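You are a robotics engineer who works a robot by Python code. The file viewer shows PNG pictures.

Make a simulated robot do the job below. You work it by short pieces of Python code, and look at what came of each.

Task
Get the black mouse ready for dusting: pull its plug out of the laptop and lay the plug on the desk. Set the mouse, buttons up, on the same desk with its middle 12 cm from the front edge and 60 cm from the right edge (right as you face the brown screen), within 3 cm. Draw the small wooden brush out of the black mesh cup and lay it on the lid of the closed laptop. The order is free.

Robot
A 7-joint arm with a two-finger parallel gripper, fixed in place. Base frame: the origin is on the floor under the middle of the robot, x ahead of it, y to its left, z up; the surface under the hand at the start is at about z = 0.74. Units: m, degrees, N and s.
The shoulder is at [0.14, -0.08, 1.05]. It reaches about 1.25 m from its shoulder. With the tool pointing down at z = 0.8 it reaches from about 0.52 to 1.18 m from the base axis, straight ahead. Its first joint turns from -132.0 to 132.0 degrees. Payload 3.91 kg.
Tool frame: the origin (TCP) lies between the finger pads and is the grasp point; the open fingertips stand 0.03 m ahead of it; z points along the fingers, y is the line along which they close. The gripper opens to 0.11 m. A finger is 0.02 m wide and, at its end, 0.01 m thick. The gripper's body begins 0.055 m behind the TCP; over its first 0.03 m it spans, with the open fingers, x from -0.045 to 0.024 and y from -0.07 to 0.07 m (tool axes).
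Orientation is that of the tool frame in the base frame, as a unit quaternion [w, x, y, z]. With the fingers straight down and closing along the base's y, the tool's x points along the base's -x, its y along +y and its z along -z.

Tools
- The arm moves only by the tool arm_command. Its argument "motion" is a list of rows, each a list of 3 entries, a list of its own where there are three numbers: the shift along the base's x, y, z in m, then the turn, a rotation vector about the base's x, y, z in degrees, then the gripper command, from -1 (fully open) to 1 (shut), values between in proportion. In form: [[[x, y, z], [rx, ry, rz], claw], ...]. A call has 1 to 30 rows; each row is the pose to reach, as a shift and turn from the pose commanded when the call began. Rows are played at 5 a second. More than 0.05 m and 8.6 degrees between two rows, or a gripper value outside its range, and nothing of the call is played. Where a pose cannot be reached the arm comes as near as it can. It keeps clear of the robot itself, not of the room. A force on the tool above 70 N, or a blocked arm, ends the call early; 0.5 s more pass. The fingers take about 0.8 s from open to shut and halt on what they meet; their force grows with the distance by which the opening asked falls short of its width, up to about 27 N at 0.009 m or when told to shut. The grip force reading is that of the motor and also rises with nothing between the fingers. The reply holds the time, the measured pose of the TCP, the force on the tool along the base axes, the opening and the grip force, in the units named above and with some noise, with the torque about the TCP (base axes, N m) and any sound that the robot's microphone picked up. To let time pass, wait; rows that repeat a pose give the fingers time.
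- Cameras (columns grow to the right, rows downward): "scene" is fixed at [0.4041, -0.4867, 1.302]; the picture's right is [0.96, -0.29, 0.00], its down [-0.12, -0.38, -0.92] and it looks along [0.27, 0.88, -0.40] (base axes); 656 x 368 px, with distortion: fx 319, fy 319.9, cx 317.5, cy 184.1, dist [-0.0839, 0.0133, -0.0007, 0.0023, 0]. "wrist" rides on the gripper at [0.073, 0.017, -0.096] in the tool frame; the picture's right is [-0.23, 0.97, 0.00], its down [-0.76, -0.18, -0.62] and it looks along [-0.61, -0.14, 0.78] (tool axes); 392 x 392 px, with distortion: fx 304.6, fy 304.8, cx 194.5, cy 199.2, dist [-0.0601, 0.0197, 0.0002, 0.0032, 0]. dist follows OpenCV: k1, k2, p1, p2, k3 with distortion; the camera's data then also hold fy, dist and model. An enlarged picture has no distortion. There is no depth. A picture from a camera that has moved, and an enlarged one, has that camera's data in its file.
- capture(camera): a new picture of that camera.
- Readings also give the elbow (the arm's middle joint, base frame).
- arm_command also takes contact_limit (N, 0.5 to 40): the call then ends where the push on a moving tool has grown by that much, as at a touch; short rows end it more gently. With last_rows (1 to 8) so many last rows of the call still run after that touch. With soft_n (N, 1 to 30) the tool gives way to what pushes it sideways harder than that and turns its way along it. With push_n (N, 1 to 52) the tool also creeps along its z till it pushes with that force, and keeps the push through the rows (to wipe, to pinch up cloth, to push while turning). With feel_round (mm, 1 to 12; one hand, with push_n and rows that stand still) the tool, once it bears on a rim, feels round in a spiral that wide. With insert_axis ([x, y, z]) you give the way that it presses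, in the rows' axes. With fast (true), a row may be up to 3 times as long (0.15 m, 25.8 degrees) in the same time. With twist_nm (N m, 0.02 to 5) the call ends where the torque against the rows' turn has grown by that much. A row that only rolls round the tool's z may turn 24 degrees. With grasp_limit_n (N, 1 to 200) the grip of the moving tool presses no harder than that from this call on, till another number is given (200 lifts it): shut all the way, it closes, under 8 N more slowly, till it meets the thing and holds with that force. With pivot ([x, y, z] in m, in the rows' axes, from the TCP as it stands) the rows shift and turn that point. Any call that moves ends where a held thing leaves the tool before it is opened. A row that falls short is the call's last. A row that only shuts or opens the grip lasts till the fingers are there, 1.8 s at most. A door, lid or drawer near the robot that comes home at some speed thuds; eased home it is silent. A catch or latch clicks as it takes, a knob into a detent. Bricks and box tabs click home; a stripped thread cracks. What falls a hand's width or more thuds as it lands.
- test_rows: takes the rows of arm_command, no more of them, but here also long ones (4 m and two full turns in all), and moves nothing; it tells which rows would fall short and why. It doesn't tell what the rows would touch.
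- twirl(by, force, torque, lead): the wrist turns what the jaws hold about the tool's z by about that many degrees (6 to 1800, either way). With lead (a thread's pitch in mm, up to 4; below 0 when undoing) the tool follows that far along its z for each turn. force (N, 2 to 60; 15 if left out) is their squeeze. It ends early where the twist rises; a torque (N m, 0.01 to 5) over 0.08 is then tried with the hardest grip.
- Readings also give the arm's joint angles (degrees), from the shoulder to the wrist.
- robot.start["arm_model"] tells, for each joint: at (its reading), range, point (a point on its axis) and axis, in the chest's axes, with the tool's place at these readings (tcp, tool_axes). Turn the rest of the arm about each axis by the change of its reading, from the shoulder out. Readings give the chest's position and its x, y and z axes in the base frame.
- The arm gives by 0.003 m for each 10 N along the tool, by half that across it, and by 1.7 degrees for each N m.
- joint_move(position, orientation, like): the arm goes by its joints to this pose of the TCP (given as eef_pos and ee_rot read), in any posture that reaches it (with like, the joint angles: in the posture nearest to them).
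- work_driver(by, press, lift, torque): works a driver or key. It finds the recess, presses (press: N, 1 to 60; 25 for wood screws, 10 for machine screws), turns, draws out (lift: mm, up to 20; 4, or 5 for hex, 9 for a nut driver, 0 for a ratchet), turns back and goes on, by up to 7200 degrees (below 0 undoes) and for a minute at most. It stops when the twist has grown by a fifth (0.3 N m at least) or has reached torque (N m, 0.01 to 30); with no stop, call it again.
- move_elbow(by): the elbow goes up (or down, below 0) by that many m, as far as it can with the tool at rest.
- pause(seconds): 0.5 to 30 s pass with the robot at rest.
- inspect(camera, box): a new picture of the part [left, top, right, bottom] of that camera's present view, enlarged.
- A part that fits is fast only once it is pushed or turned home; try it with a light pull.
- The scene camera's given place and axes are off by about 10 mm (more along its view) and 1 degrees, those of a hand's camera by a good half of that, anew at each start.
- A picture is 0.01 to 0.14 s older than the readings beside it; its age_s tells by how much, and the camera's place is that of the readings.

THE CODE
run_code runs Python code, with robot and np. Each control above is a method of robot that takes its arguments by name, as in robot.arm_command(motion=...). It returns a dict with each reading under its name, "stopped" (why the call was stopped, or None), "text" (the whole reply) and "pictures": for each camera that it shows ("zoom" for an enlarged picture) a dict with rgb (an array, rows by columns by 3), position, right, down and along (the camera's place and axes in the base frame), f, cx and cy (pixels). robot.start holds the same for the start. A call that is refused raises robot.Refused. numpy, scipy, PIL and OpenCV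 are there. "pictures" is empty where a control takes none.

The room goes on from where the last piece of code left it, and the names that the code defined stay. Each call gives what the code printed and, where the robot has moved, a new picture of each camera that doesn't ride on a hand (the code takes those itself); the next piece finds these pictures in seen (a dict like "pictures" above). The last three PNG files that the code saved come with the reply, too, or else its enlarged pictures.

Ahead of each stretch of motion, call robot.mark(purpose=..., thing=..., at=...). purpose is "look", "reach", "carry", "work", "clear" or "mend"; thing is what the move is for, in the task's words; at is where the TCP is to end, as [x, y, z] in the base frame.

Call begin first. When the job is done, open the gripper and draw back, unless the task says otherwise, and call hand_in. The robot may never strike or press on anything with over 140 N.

Request:
begin()

```text
The code runs in /workdir/runs/start0.
time_s: 0.0
eef_pos: [0.1983, 0.593, 1.0516]
ee_rot: [0.0, -0.001, 1.0, 0.0]
ft_force: [-0.7, 0.0, 0.5]
torque: [0.03, -0.02, -0.02]
finger_gap: 0.11
grip_force: 0.0
joint angles: [-79.8, 23.4, 6.6, 104.9, -3.3, 51.9, 87.9]
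elbow: [0.1811, 0.1714, 1.5279]
chest position: [0.1391, -0.0002, 1.0492]
chest axes: [[1.0, 0.0004, 0.0], [-0.0004, 1.0, 0.0], [0.0, 0.0, 1.0]]
at 0 s; pictures: scene
```

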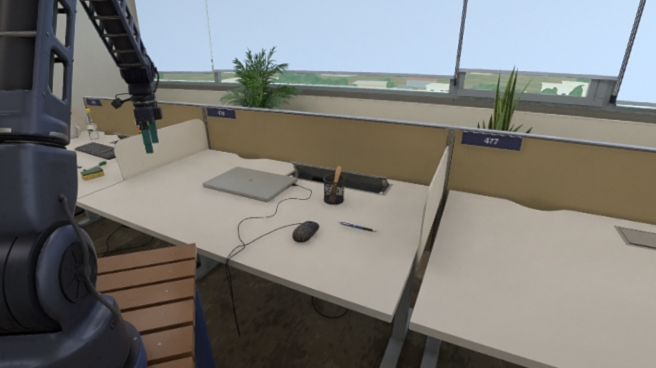

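```python
from PIL import Image
import cv2
print(robot.start.keys())
for k,v in robot.start.items():
    if k not in('pictures',): print(k, v)
p=robot.start['pictures']['scene']
print({k:v for k,v in p.items() if k!='rgb'})
def save(p,name,s=1):
    im=Image.fromarray(np.asarray(p['rgb']).astype(np.uint8))
    if s!=1: im=im.resize((int(im.width*s),int(im.height*s)),Image.LANCZOS)
    im.save(name)
save(p,'scene.png',2)
z=robot.inspect(camera='scene',box=[190,140,400,270])
print({k:v for k,v in z['pictures']['zoom'].items() if k!='rgb'}, z['pictures']['zoom']['rgb'].shape)
save(z['pictures']['zoom'],'z.png')
w=robot.capture(camera='wrist')
save(w['pictures']['wrist'],'w.png',2)
print({k:v for k,v in w['pictures']['wrist'].items() if k!='rgb'})
```

```text
dict_keys(['stopped', 'text', 'time_s', 'eef_pos', 'ee_rot', 'ft_force', 'torque', 'finger_gap', 'grip_force', 'joint angles', 'elbow', 'chest position', 'chest axes', 'pictures', 'arm_model'])
stopped None
text time_s: 0.0
eef_pos: [0.1983, 0.593, 1.0516]
ee_rot: [0.0, -0.001, 1.0, 0.0]
ft_force: [-0.7, 0.0, 0.5]
torque: [0.03, -0.02, -0.02]
finger_gap: 0.11
grip_force: 0.0
joint angles: [-79.8, 23.4, 6.6, 104.9, -3.3, 51.9, 87.9]
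elbow: [0.1811, 0.1714, 1.5279]
chest position: [0.1391, -0.0002, 1.0492]
chest axes: [[1.0, 0.0004, 0.0], [-0.0004, 1.0, 0.0], [0.0, 0.0, 1.0]]
time_s 0.0
eef_pos [0.1983, 0.593, 1.0516]
ee_rot [0.0, -0.001, 1.0, 0.0]
ft_force [-0.7, 0.0, 0.5]
torque [0.03, -0.02, -0.02]
finger_gap 0.11
grip_force 0.0
joint angles [-79.8, 23.4, 6.6, 104.9, -3.3, 51.9, 87.9]
elbow [0.1811, 0.1714, 1.5279]
chest position [0.1391, -0.0002, 1.0492]
chest axes [[1.0, 0.0004, 0.0], [-0.0004, 1.0, 0.0], [0.0, 0.0, 1.0]]
arm_model {'at': [-79.8, 23.4, 6.62, 104.9, -3.34, 51.88, 87.92], 'range': [[-129.0, 129.0], [-84.0, 118.0], [-147.0, 147.0], [2.0, 147.0], [-164.0, 164.0], [-115.0, 115.0], [-172.0, 172.0]], 'point': [[0.0, -0.08, -0.1698], [0.0, -0.08, 0.0002], [0.0114, -0.0166, 0.1491], [0.0401, 0.1722, 0.4789], [0.0482, 0.3252, 0.4153], [0.0578, 0.5921, 0.2058], [0.0578, 0.5921, 0.1358]], 'axis': [[0.0, 0.0, -1.0], [-0.9842, 0.177, 0.0], [0.0703, 0.3909, 0.9177], [-0.9964, 0.0717, 0.0458], [0.0282, 0.7862, -0.6173], [-0.9994, 0.0358, 0.0], [0.0, 0.0001, -1.0]], 'slides': [False, False, False, False, False, False, False], 'tcp': [0.0578, 0.5921, 0.0008], 'tool_axes': [[-1.0, -0.0005, 0.0], [-0.0005, 1.0, 0.0001], [0.0, 0.0001, -1.0]]}
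{'position': array([ 0.4041, -0.4867,  1.302 ]), 'right': array([ 0.9565, -0.2919,  0.    ]), 'down': array([-0.1157, -0.3792, -0.918 ]), 'along': array([ 0.268 ,  0.8781, -0.3965]), 'f': 319.0, 'cx': 317.5, 'cy': 184.1, 'fy': 319.9, 'dist': array([-0.0839,  0.0133, -0.0007,  0.0023,  0.    ]), 'model': 'radial', 'age_s': 0.063}
{'position': array([ 0.4041, -0.4867,  1.302 ]), 'right': array([ 0.9565, -0.2919,  0.    ]), 'down': array([-0.1157, -0.3792, -0.918 ]), 'along': array([ 0.268 ,  0.8781, -0.3965]), 'f': 899.1, 'cx': 394.4, 'cy': 125.9, 'age_s': 0.063} (373, 656, 3)
{'position': array([0.1252, 0.6106, 1.1467]), 'right': array([2.248e-01, 9.745e-01, 2.000e-04]), 'down': array([ 0.7619, -0.1759,  0.6234]), 'along': array([ 0.6074, -0.1399, -0.782 ]), 'f': 304.6, 'cx': 194.5, 'cy': 199.2, 'fy': 304.8, 'dist': array([-0.0601,  0.0197,  0.0002,  0.0032,  0.    ]), 'model': 'radial', 'age_s': 0.041}
at 0 s; pictures: scene.png, z.png, w.png
```

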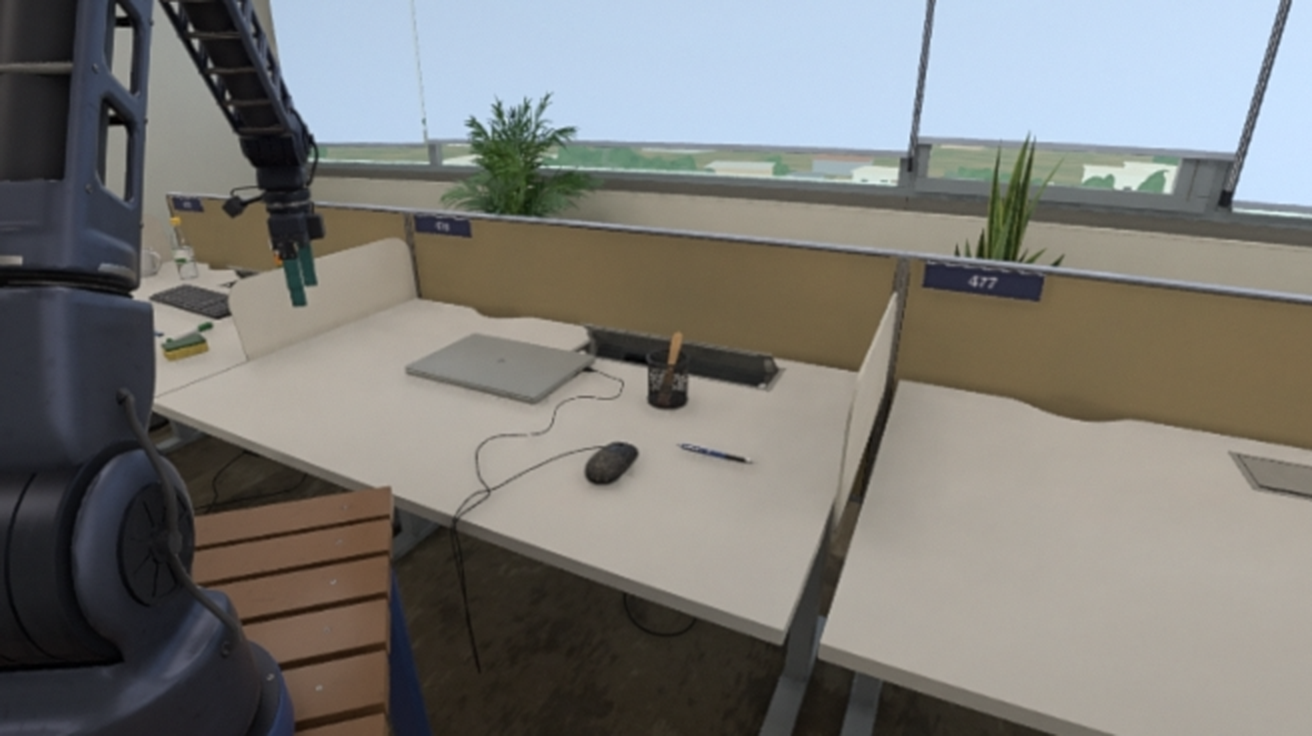

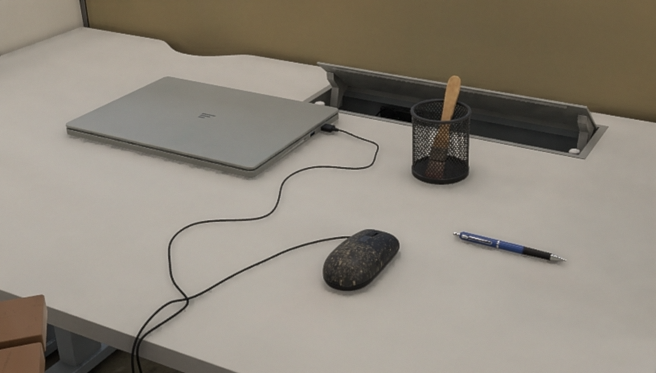

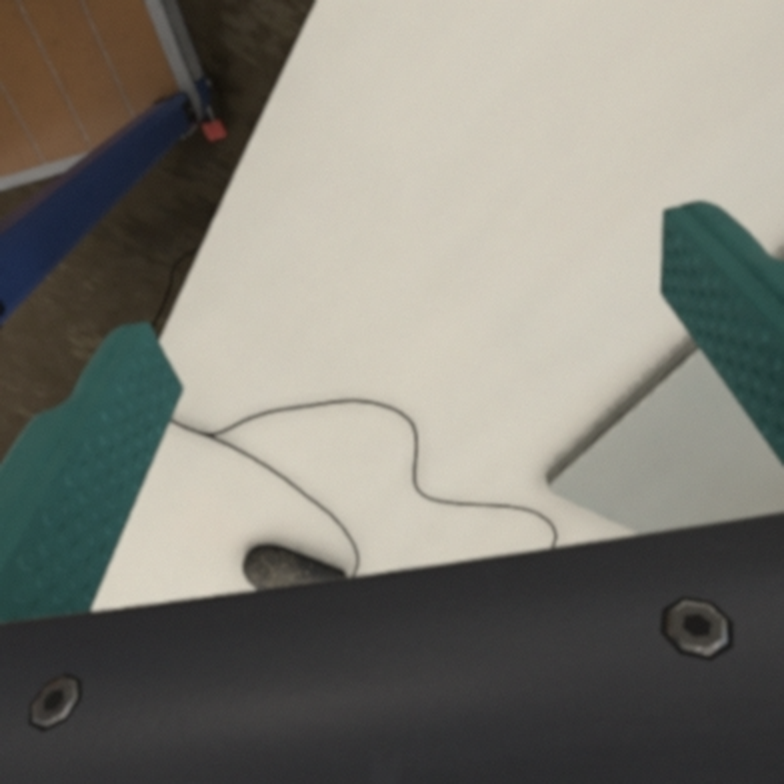

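```python
from scipy.spatial.transform import Rotation as R
def ray(p,u,v):
    fy=p.get('fy',p['f'])
    if 'dist' in p:
        K=np.array([[p['f'],0,p['cx']],[0,fy,p['cy']],[0,0,1.]])
        x,y=cv2.undistortPoints(np.array([[[u,v]]],float),K,np.array(p['dist'],float))[0,0]
    else: x,y=(u-p['cx'])/p['f'],(v-p['cy'])/fy
    d=p['right']*x+p['down']*y+p['along']
    return np.array(p['position']),d/np.linalg.norm(d)
def hit(p,u,v,z=0.74):
    o,d=ray(p,u,v); return o+d*(z-o[2])/d[2]
def proj(p,P):
    q=np.array(P)-p['position']; c=np.array([q@p['right'],q@p['down'],q@p['along']])
    fy=p.get('fy',p['f'])
    K=np.array([[p['f'],0,p['cx']],[0,fy,p['cy']],[0,0,1.]])
    return cv2.projectPoints(c[None],np.zeros(3),np.zeros(3),K,np.array(p.get('dist',np.zeros(5)),float))[0].ravel()
def tri(*rs):
    A=np.zeros((3,3));b=np.zeros(3)
    for o,d in rs:
        M=np.eye(3)-np.outer(d,d);A+=M;b+=M@o
    P=np.linalg.solve(A,b)
    return P,[float(np.linalg.norm(np.cross(P-o,d))) for o,d in rs]
def zoom(cam,box,name,s=2):
    z=robot.inspect(camera=cam,box=box)['pictures']['zoom']; save(z,name,s); return z
np.set_printoptions(precision=4,suppress=True)
S0=p; W0=w['pictures']['wrist']; Z0=z['pictures']['zoom']
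Zp=zoom('scene',[270,168,330,202],'zp.png')
Zc=zoom('scene',[295,160,380,208],'zc.png')
Zm=zoom('scene',[275,212,340,248],'zm.png')
for z in (Zp,Zc,Zm): print(z['rgb'].shape,z['f'],z['cx'],z['cy'])
```

```text
(373, 656, 3) 3478.6 519.6 176.8
(373, 656, 3) 2455.0 173.7 187.1
(373, 656, 3) 3202.7 429.2 -275.4
at 0 s; pictures: zp.png, zc.png, zm.png
```

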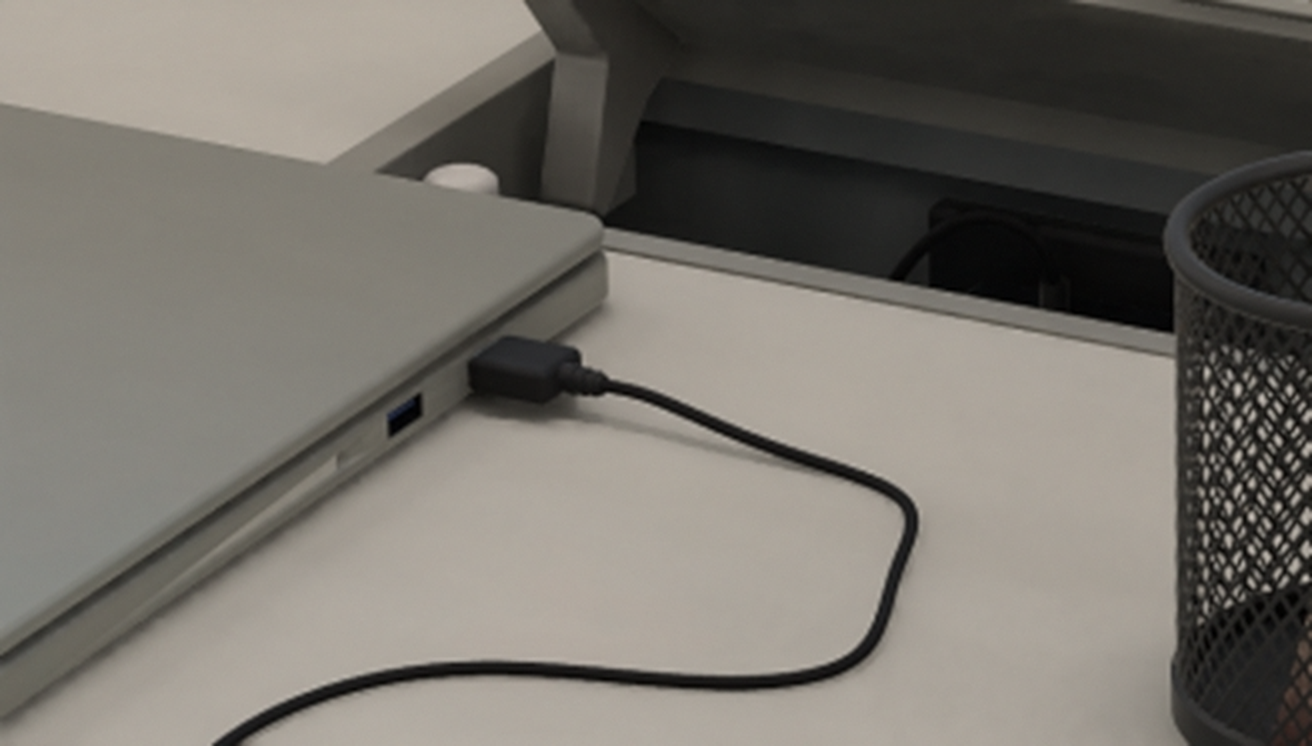

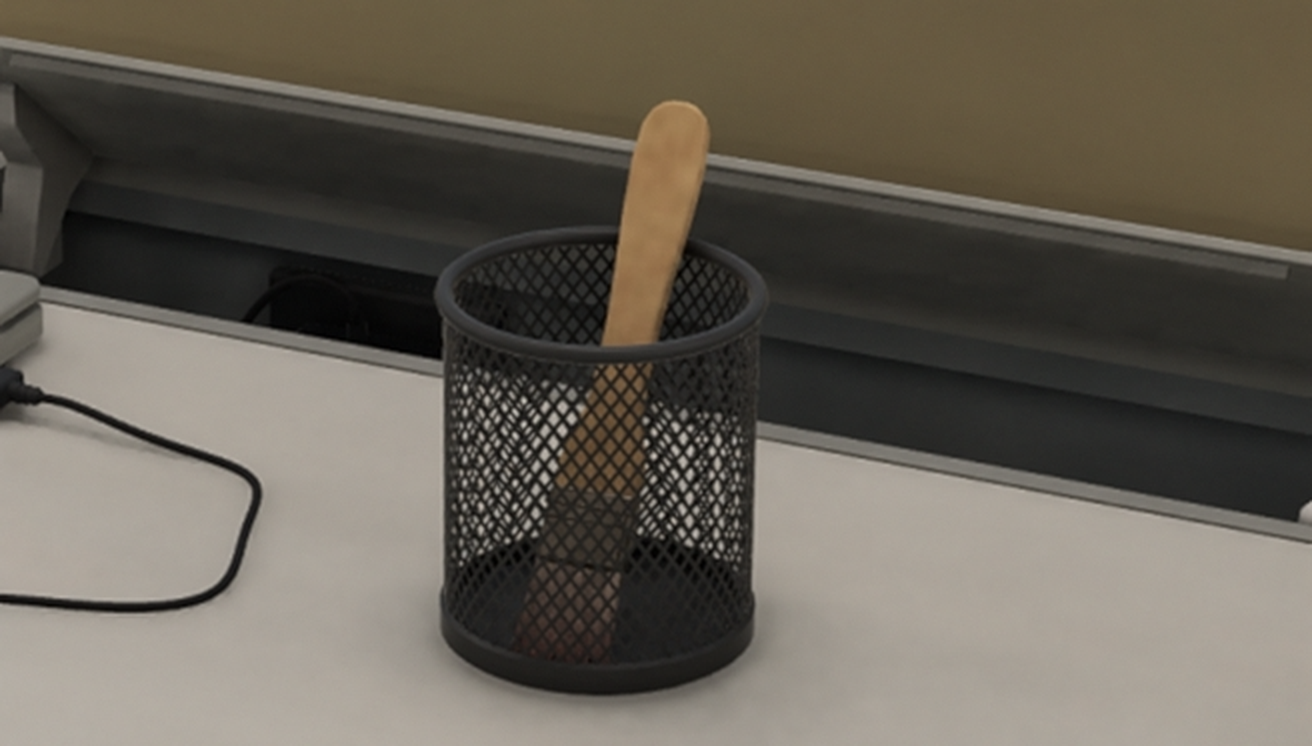

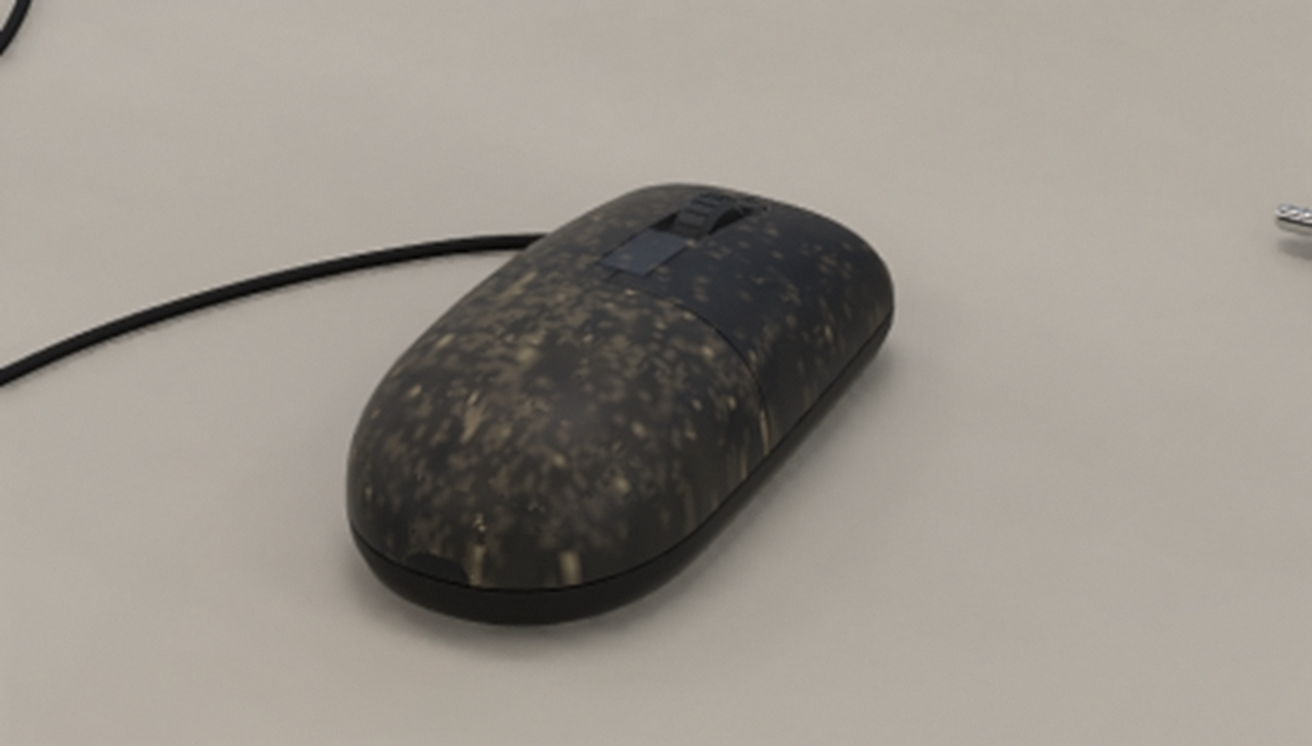

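```python
Ze=zoom('scene',[340,250,480,330],'ze.png')
Zf=zoom('scene',[65,170,215,255],'zf.png')
Zl=zoom('scene',[195,155,315,223],'zl.png')
```

```text
at 0 s; pictures: ze.png, zf.png, zl.png
```

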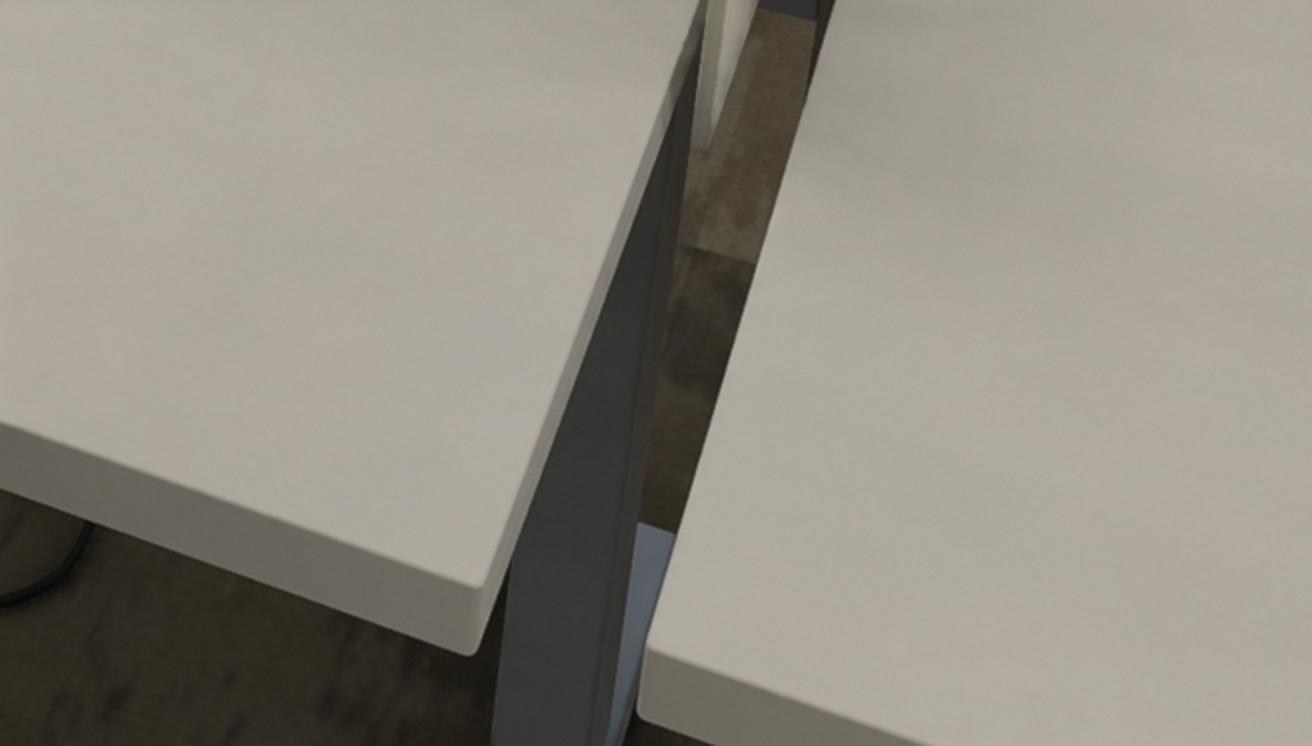

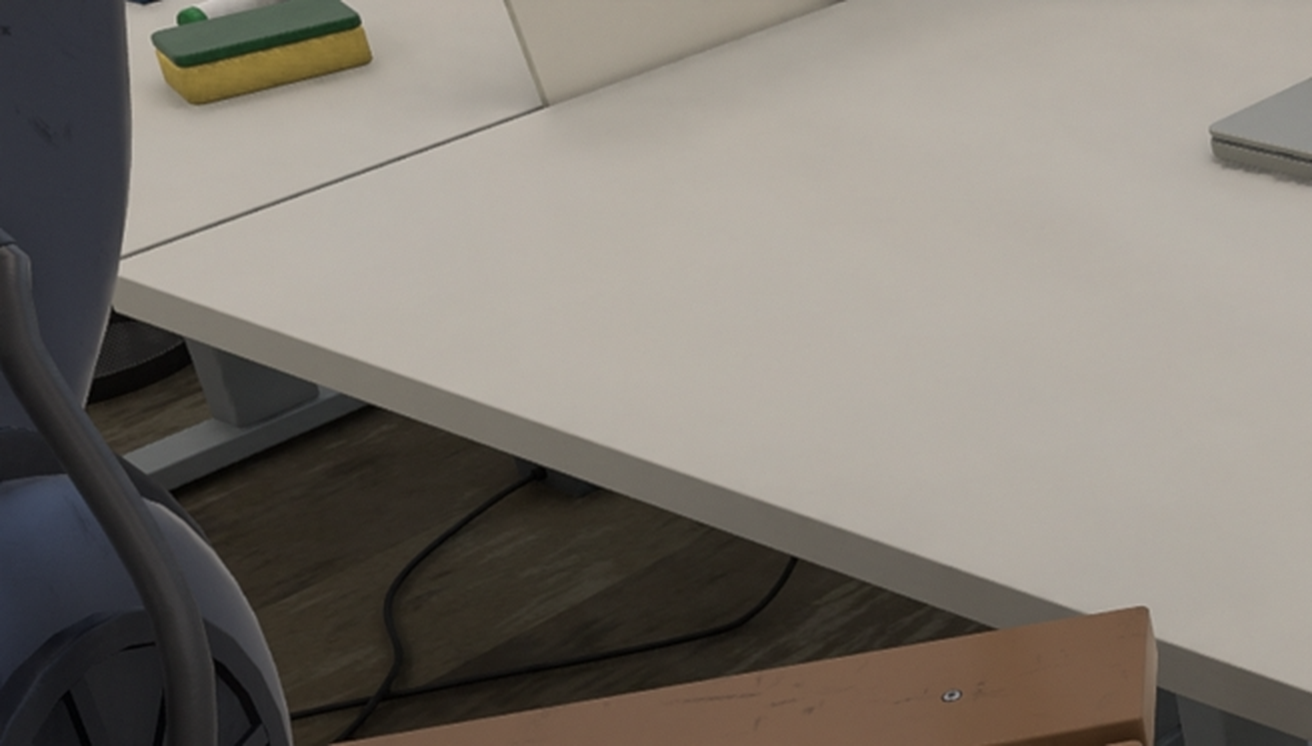

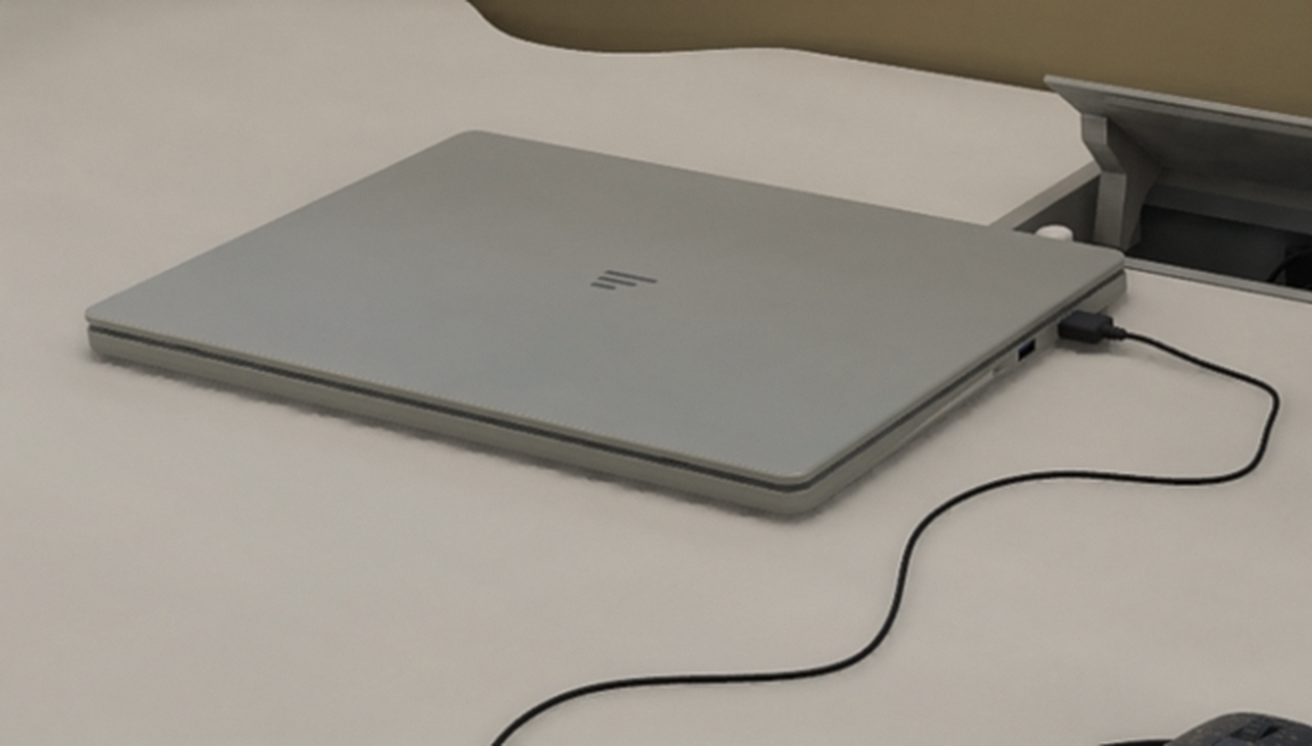

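```python
def h2(p,u,v,z=0.74): return hit(p,(u+.5)/2-.5,(v+.5)/2-.5,z)
def r2(p,u,v): return ray(p,(u+.5)/2-.5,(v+.5)/2-.5)
C=h2(Ze,482,589); print('corner',C)
print('front',h2(Ze,0,421),h2(Zf,1312,690),h2(Zf,600,444),h2(Zf,120,275))
print('right',h2(Ze,600,275),h2(Ze,700,0))
print('left edge',h2(Zf,122,260),h2(Zf,547,107))
print('wrist front edge',h2(W0,316,0),h2(W0,160,338),h2(W0,240,165))
L=[h2(Zl,*q,0.76) for q in[(78,315),(468,126),(1135,254),(797,482)]]
print('laptop',L,[np.linalg.norm(L[i]-L[i-1]) for i in range(4)])
print('laptop corner wrist',h2(W0,548,484,0.76))
print('plug',h2(Zp,525,355,0.755))
print('cup',h2(Zc,598,628,0.74),h2(Zc,600,291,0.84))
print('mouse',h2(Zm,625,420,0.755),h2(Zm,440,580,0.747),h2(Zm,790,215,0.76))
print('crossing',tri(ray(Z0,187,299),r2(W0,212,435)))
print('lapcorner',tri(r2(Zl,795,478),r2(W0,549,484)))
```

```text
corner [ 0.7256 -0.0179  0.74  ]
front [0.6275 0.0745 0.74  ] [0.3399 0.3476 0.74  ] [0.0434 0.6256 0.74  ] [-0.2245  0.8797  0.74  ]
right [0.819  0.0787 0.74  ] [0.9268 0.1917 0.74  ]
left edge [-0.2304  0.8991  0.74  ] [-0.0775  1.0604  0.74  ]
wrist front edge [0.1482 0.5618 0.74  ] [0.3392 0.3729 0.74  ] [0.2264 0.4857 0.74  ]
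laptop [array([0.2894, 0.8654, 0.76  ]), array([0.4537, 1.0446, 0.76  ]), array([0.7092, 0.8046, 0.76  ]), array([0.5412, 0.6298, 0.76  ])] [np.float64(0.3448408099863168), np.float64(0.24310673751909068), np.float64(0.3505349127861308), np.float64(0.2424200134044391)]
laptop corner wrist [0.5554 0.6605 0.76  ]
plug [0.6761 0.7541 0.755 ]
cup [0.7976 0.5815 0.74  ] [0.7912 0.5682 0.84  ]
mouse [0.6243 0.3624 0.755 ] [0.588  0.3384 0.747 ] [0.6652 0.4084 0.76  ]
crossing (array([0.435 , 0.3733, 0.742 ]), [0.007507019260805501, 0.00750701926080559])
lapcorner (array([0.5491, 0.6589, 0.7549]), [0.008439366741081419, 0.008439366741081464])
at 0 s; pictures: none, as the robot has not moved
```

```python
Zg=zoom('scene',[115,118,185,158],'zg.png')
def Rq(q): return R.from_quat([q[1],q[2],q[3],q[0]])
st=robot.start; P0=np.array(st['eef_pos']); R0=Rq(st['ee_rot'])
for sy in(-1,1):
    for sx in(-1,1):
        print(sy,sx,proj(Zg,P0+R0.apply([sx*.01,sy*.055,.03]))*2,proj(Zg,P0+R0.apply([sx*.01,sy*.065,.03]))*2,'wrist',proj(W0,P0+R0.apply([sx*.01,sy*.055,.03]))*2)
th=np.radians(-43.4); A=np.array([np.cos(th),np.sin(th),0]); B=np.array([-np.sin(th),np.cos(th),0]); UP=np.array([0,0,1.])
def projN(p,P):
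    q=P-p['position']; c=np.stack([q@p['right'],q@p['down'],q@p['along']],-1)
    x=c[...,0]/c[...,2]; y=c[...,1]/c[...,2]
    if 'dist' in p:
        k1,k2,p1,p2,k3=p['dist']; r=x*x+y*y; g=1+k1*r+k2*r*r
        x,y=x*g+2*p1*x*y+p2*(r+2*x*x), y*g+p1*(r+2*y*y)+2*p2*x*y
    return np.stack([p['f']*x+p['cx'],p.get('fy',p['f'])*y+p['cy']],-1)
def plan(p,O,ar,br,z=0.74,res=0.001,grid=0.1):
    aa,bb=np.meshgrid(np.arange(ar[0],ar[1],res),np.arange(br[1],br[0],-res))
    P=np.array([O[0],O[1],z])+aa[...,None]*A+bb[...,None]*B
    uv=projN(p,P).astype(np.float32)
    im=cv2.remap(np.asarray(p['rgb']).astype(np.uint8),uv[...,0],uv[...,1],cv2.INTER_CUBIC)
    if grid:
        for a in np.arange(np.ceil(ar[0]/grid)*grid,ar[1],grid):
            x=int(round((a-ar[0])/res)); cv2.line(im,(x,0),(x,im.shape[0]),(0,160,255),1); cv2.putText(im,'%.2f'%a,(x+2,12),0,.4,(255,0,0))
        for b in np.arange(np.ceil(br[0]/grid)*grid,br[1],grid):
            y=int(round((br[1]-b)/res)); cv2.line(im,(0,y),(im.shape[1],y),(0,160,255),1); cv2.putText(im,'%.2f'%b,(2,y-2),0,.4,(255,0,0))
    return im
Image.fromarray(plan(Z0,C,(-1.0,0.05),(-.05,.8))).save('plan.png')
Image.fromarray(plan(W0,C,(-1.0,0.05),(-.05,.8))).save('planw.png')
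```

```text
-1 -1 [850.0868 568.5467] [841.3597 584.6645] wrist [190.8631 391.462 ]
-1 1 [724.5511 578.4166] [714.6075 594.7182] wrist [156.6097 328.2376]
1 -1 [936.5041 408.9467] [943.5825 395.8739] wrist [622.3421 308.1152]
1 1 [822.9572 417.0887] [831.0131 403.8817] wrist [622.4074 229.8188]
at 0 s; pictures: zg.png, plan.png, planw.png
```

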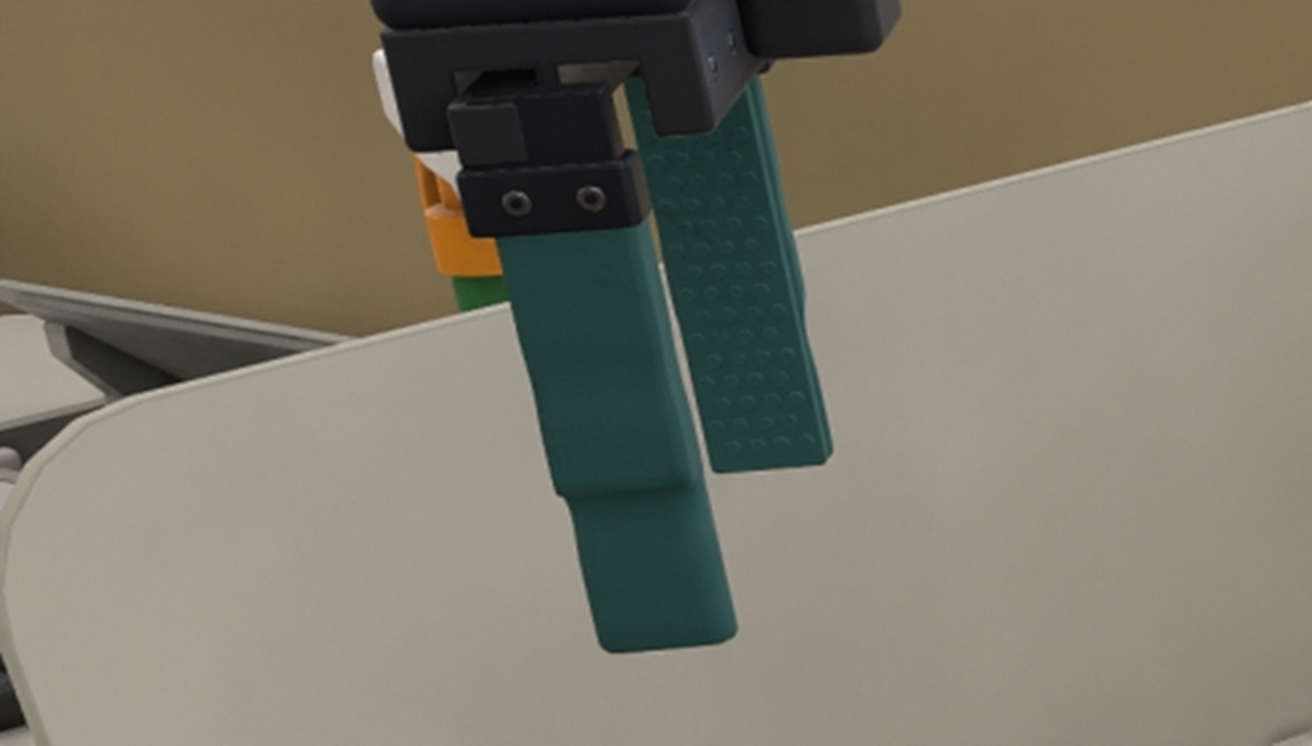

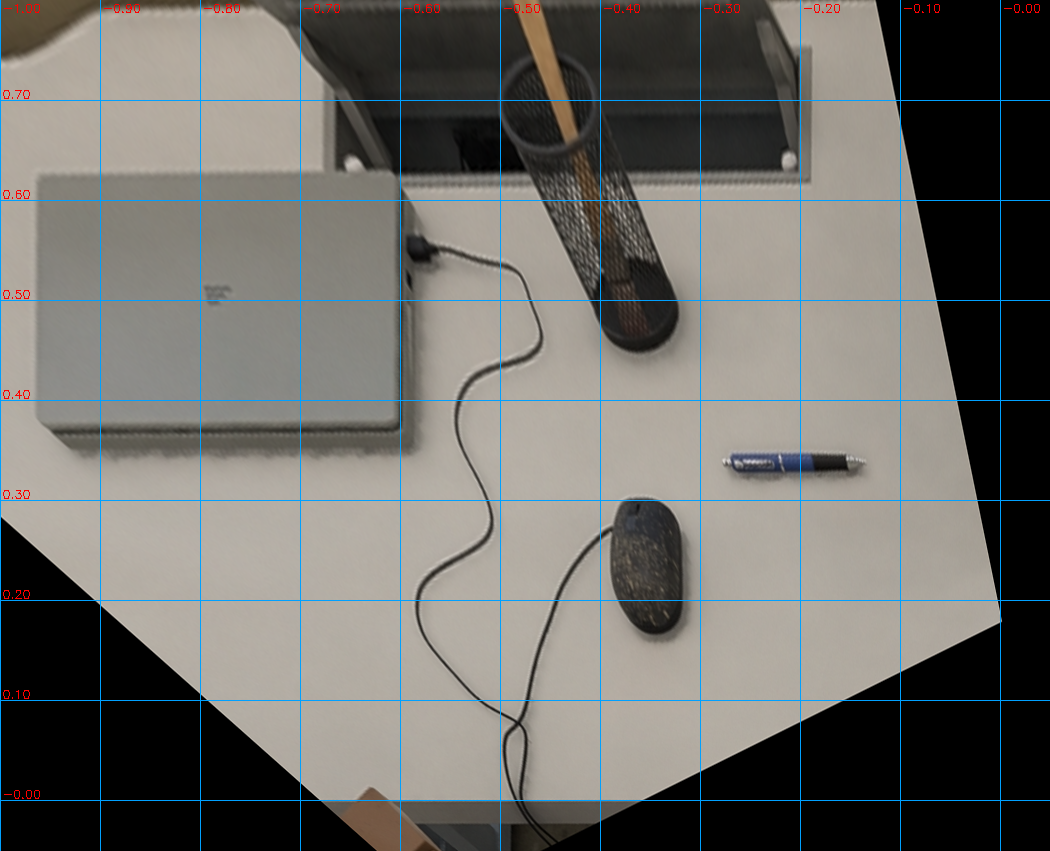

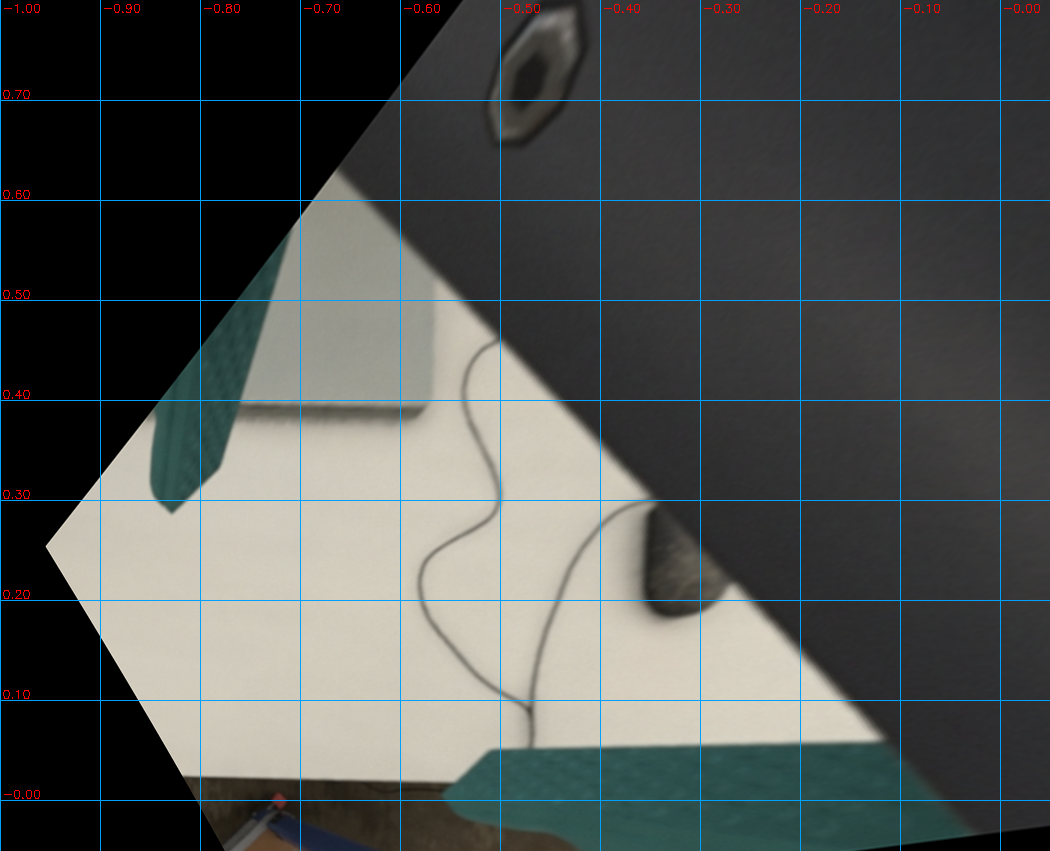

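```python
Wa=zoom('wrist',[30,140,130,240],'wa.png')
Wb=zoom('wrist',[292,80,392,180],'wb.png')
Wc=zoom('wrist',[190,180,320,310],'wc.png')
print(Wa['rgb'].shape)
```

```text
(392, 392, 3)
at 0 s; pictures: wa.png, wb.png, wc.png
```

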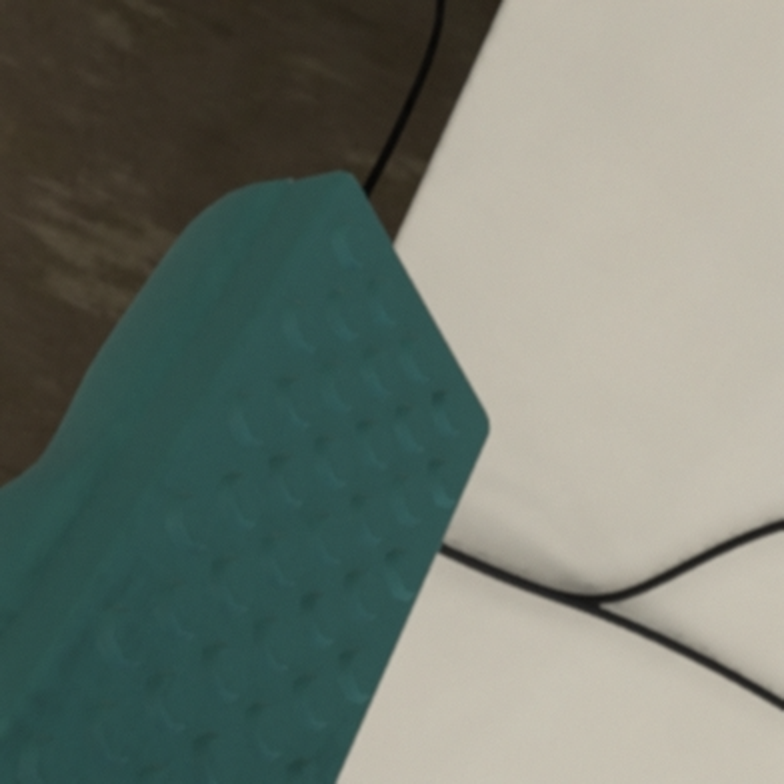

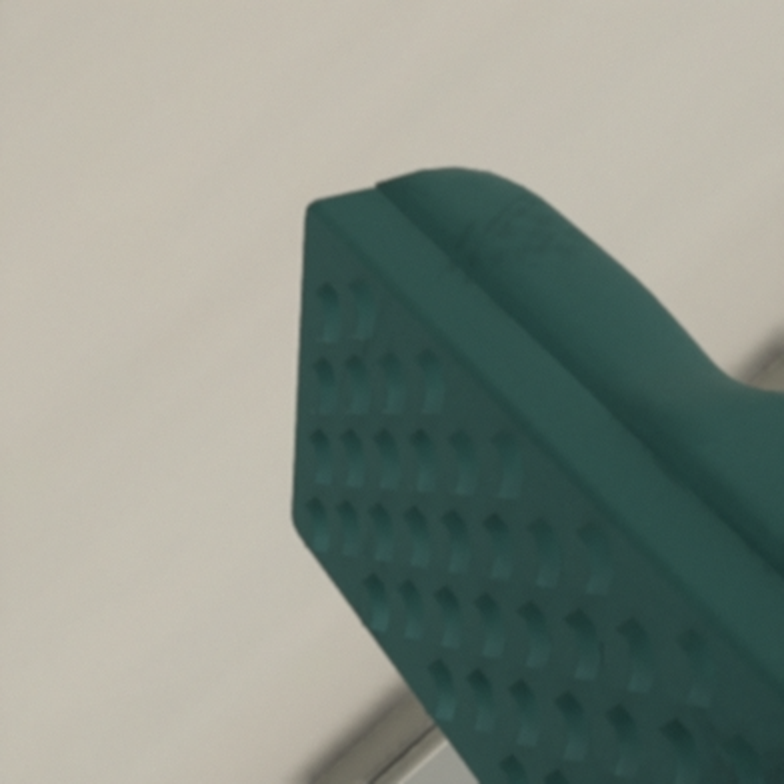

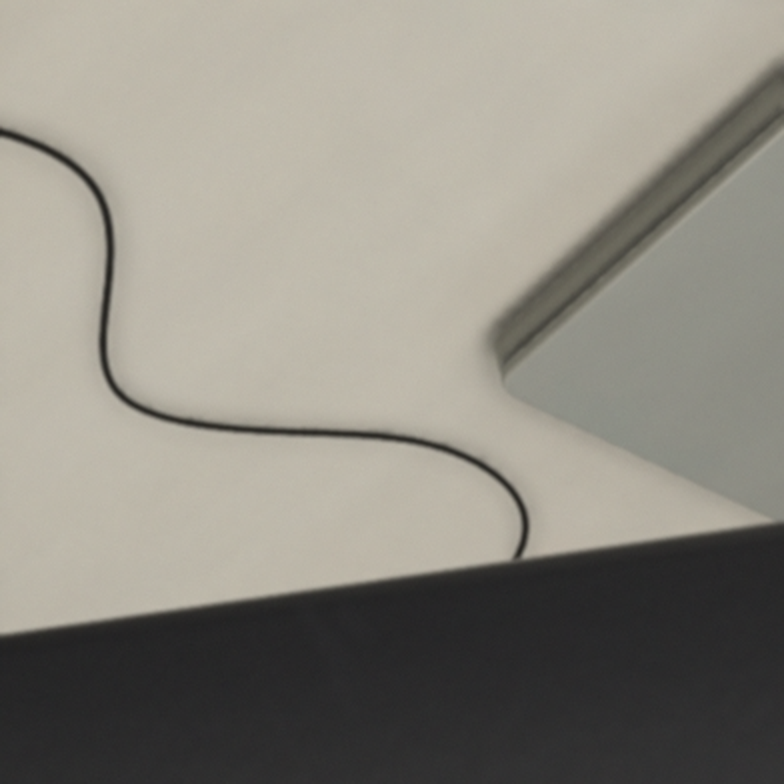

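```python
from scipy.spatial.transform import Slerp
from scipy.interpolate import PchipInterpolator
def down(xdir):
    x=np.array(xdir,float); x/=np.linalg.norm(x); z=np.array([0,0,-1.]); return R.from_matrix(np.stack([x,np.cross(z,x),z],1))
def claw(gap): return float(np.clip(1-2*gap/0.11,-1,1))
cmd={'p':P0.copy(),'r':R0,'g':-1.0}
def show(r):
    print({k:r[k] for k in('stopped','time_s','eef_pos','ee_rot','ft_force','torque','finger_gap','grip_force','joint angles') if k in r})
    ex=[l for l in r['text'].split('\n') if not l.startswith(('time_s','eef_pos','ee_rot','ft_force','torque','finger_gap','grip_force','joint','elbow','chest'))]
    if ex: print(ex)
def rows_for(wps,step=0.035,astep=6.5,nmin=2,ease=True):
    # wps: list of (pos, rot or None, claw or None); smooth path through them
    Ps=[cmd['p']];Rs=[cmd['r']];Gs=[cmd['g']]
    for p_,r_,g_ in wps:
        Ps.append(np.array(p_,float));Rs.append(r_ if r_ is not None else Rs[-1]);Gs.append(g_ if g_ is not None else Gs[-1])
    d=[max(np.linalg.norm(Ps[i+1]-Ps[i])/step,np.degrees((Rs[i+1]*Rs[i].inv()).magnitude())/astep,0.3) for i in range(len(wps))]
    t=np.r_[0,np.cumsum(d)]
    fp=PchipInterpolator(t,np.array(Ps)); fr=Slerp(t,R.concatenate(Rs))
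    n=max(nmin,int(np.ceil(t[-1])))
    while True:
        s=np.arange(n+1)/n
        if ease: s=s-0.3*np.sin(2*np.pi*s)/(2*np.pi)
        s=np.clip(s*t[-1],0,t[-1]); P=fp(s); Q=fr(s); G=np.interp(s,t,Gs)
        if np.linalg.norm(np.diff(P,axis=0),axis=1).max()<0.049 and np.degrees((Q[1:]*Q[:-1].inv()).magnitude()).max()<8.4: break
        n+=1
    rows=[[(P[i]-cmd['p']).tolist(),np.degrees((Q[i]*cmd['r'].inv()).as_rotvec()).tolist(),float(G[i])] for i in range(1,n+1)]
    return rows,(Ps[-1],Rs[-1],Gs[-1])
last=None
def go(wps,step=0.035,astep=6.5,nmin=2,ease=True,**kw):
    global last
    rows,end=rows_for(wps,step,astep,nmin,ease)
    r=robot.arm_command(motion=rows,**kw); last=r
    if r['stopped']: cmd.update(p=np.array(r['eef_pos']),r=end[1] if np.degrees((end[1]*Rq(r['ee_rot']).inv()).magnitude())<1.5 else Rq(r['ee_rot']),g=end[2])
    else: cmd.update(p=end[0],r=end[1],g=end[2])
    print(len(rows),'rows'); show(r); return r
def grip(g,**kw):
    global last
    r=robot.arm_command(motion=[[[0,0,0],[0,0,0],g]],**kw); cmd['g']=g; last=r; show(r); return r
def wrist(name,s=2):
    r=robot.capture(camera='wrist'); p=r['pictures']['wrist']; save(p,name,s); return p
Rplug=down(-A)
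plug0=np.array([0.69,0.775,0.75])
T1=plug0-0.10*A-0.07*B; T1[2]=0.96
print(robot.test_rows(motion=rows_for([(T1,Rplug,claw(.04)),(plug0+[0,0,.025],None,None)])[0])['text'])
robot.mark(purpose='reach',thing="the mouse's plug",at=T1.tolist())
r=go([(T1,Rplug,claw(.06))])
st1=r
W1=wrist('w1.png')
```

```text
every row is in reach
13 rows
{'stopped': None, 'time_s': 3.1, 'eef_pos': [0.5672, 0.7931, 0.959], 'ee_rot': [-0.001, 0.371, 0.929, -0.003], 'ft_force': [-0.6, -0.4, -0.2], 'torque': [0.03, 0.01, 0.0], 'finger_gap': 0.0598, 'grip_force': 0.0, 'joint angles': [-65.8, 59.2, -4.9, 50.5, 4.6, 70.7, 105.3]}
at 3 s; pictures: scene, w1.png
```

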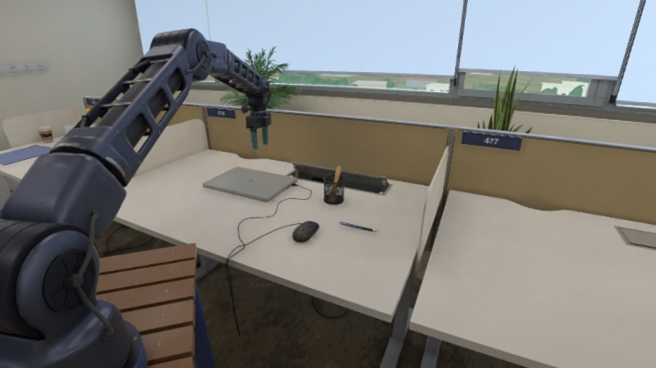

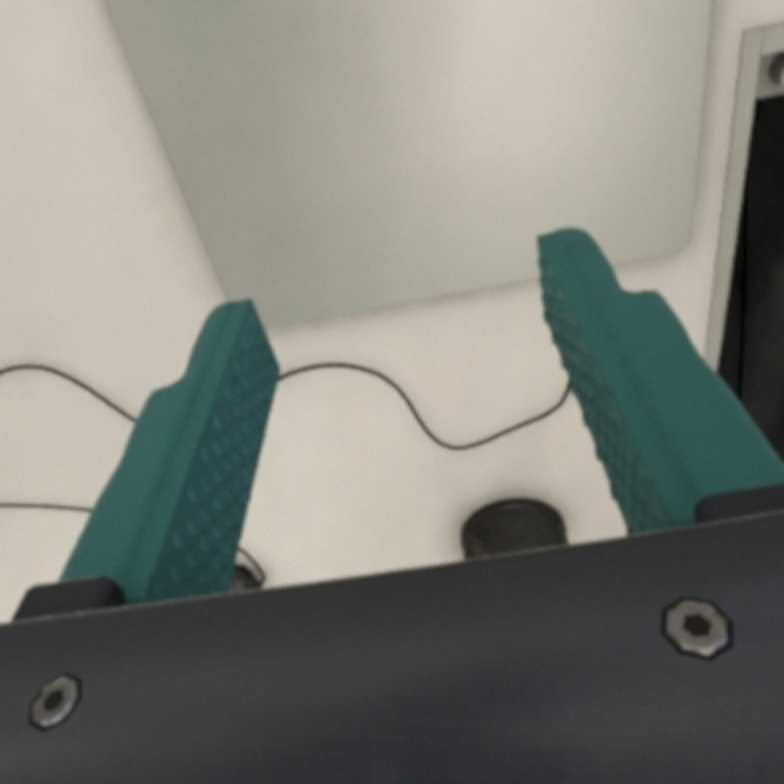

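```python
Zg1=zoom('scene',[228,118,298,158],'zg1.png')
W1a=zoom('wrist',[90,120,190,220],'wa.png')
W1b=zoom('wrist',[255,90,365,200],'wb.png')
print((h2(W1,694,252,.76)-C)@np.stack([A,B],1),(h2(W1,280,330,.76)-C)@np.stack([A,B],1),(h2(W1,712,0,.76)-C)@np.stack([A,B],1),(h2(W1,105,0,.76)-C)@np.stack([A,B],1),(h2(W1,225,295,.76)-C)@np.stack([A,B],1))
print([(l-C)@np.stack([A,B],1) for l in L],(h2(Zp,525,355,0.755)-C)@np.stack([A,B],1),(plug0-C)@np.stack([A,B],1))
```

```text
[-0.5762  0.6213] [-0.5793  0.3951] [-0.6916  0.6215] [-0.7495  0.377 ] [-0.6076  0.3731]
[array([-0.9239,  0.3421]), array([-0.9276,  0.5852]), array([-0.5771,  0.5864]), array([-0.5791,  0.3439])] [-0.5664  0.5269] [-0.5707  0.5517]
at 3 s; pictures: zg1.png, wa.png, wb.png
```

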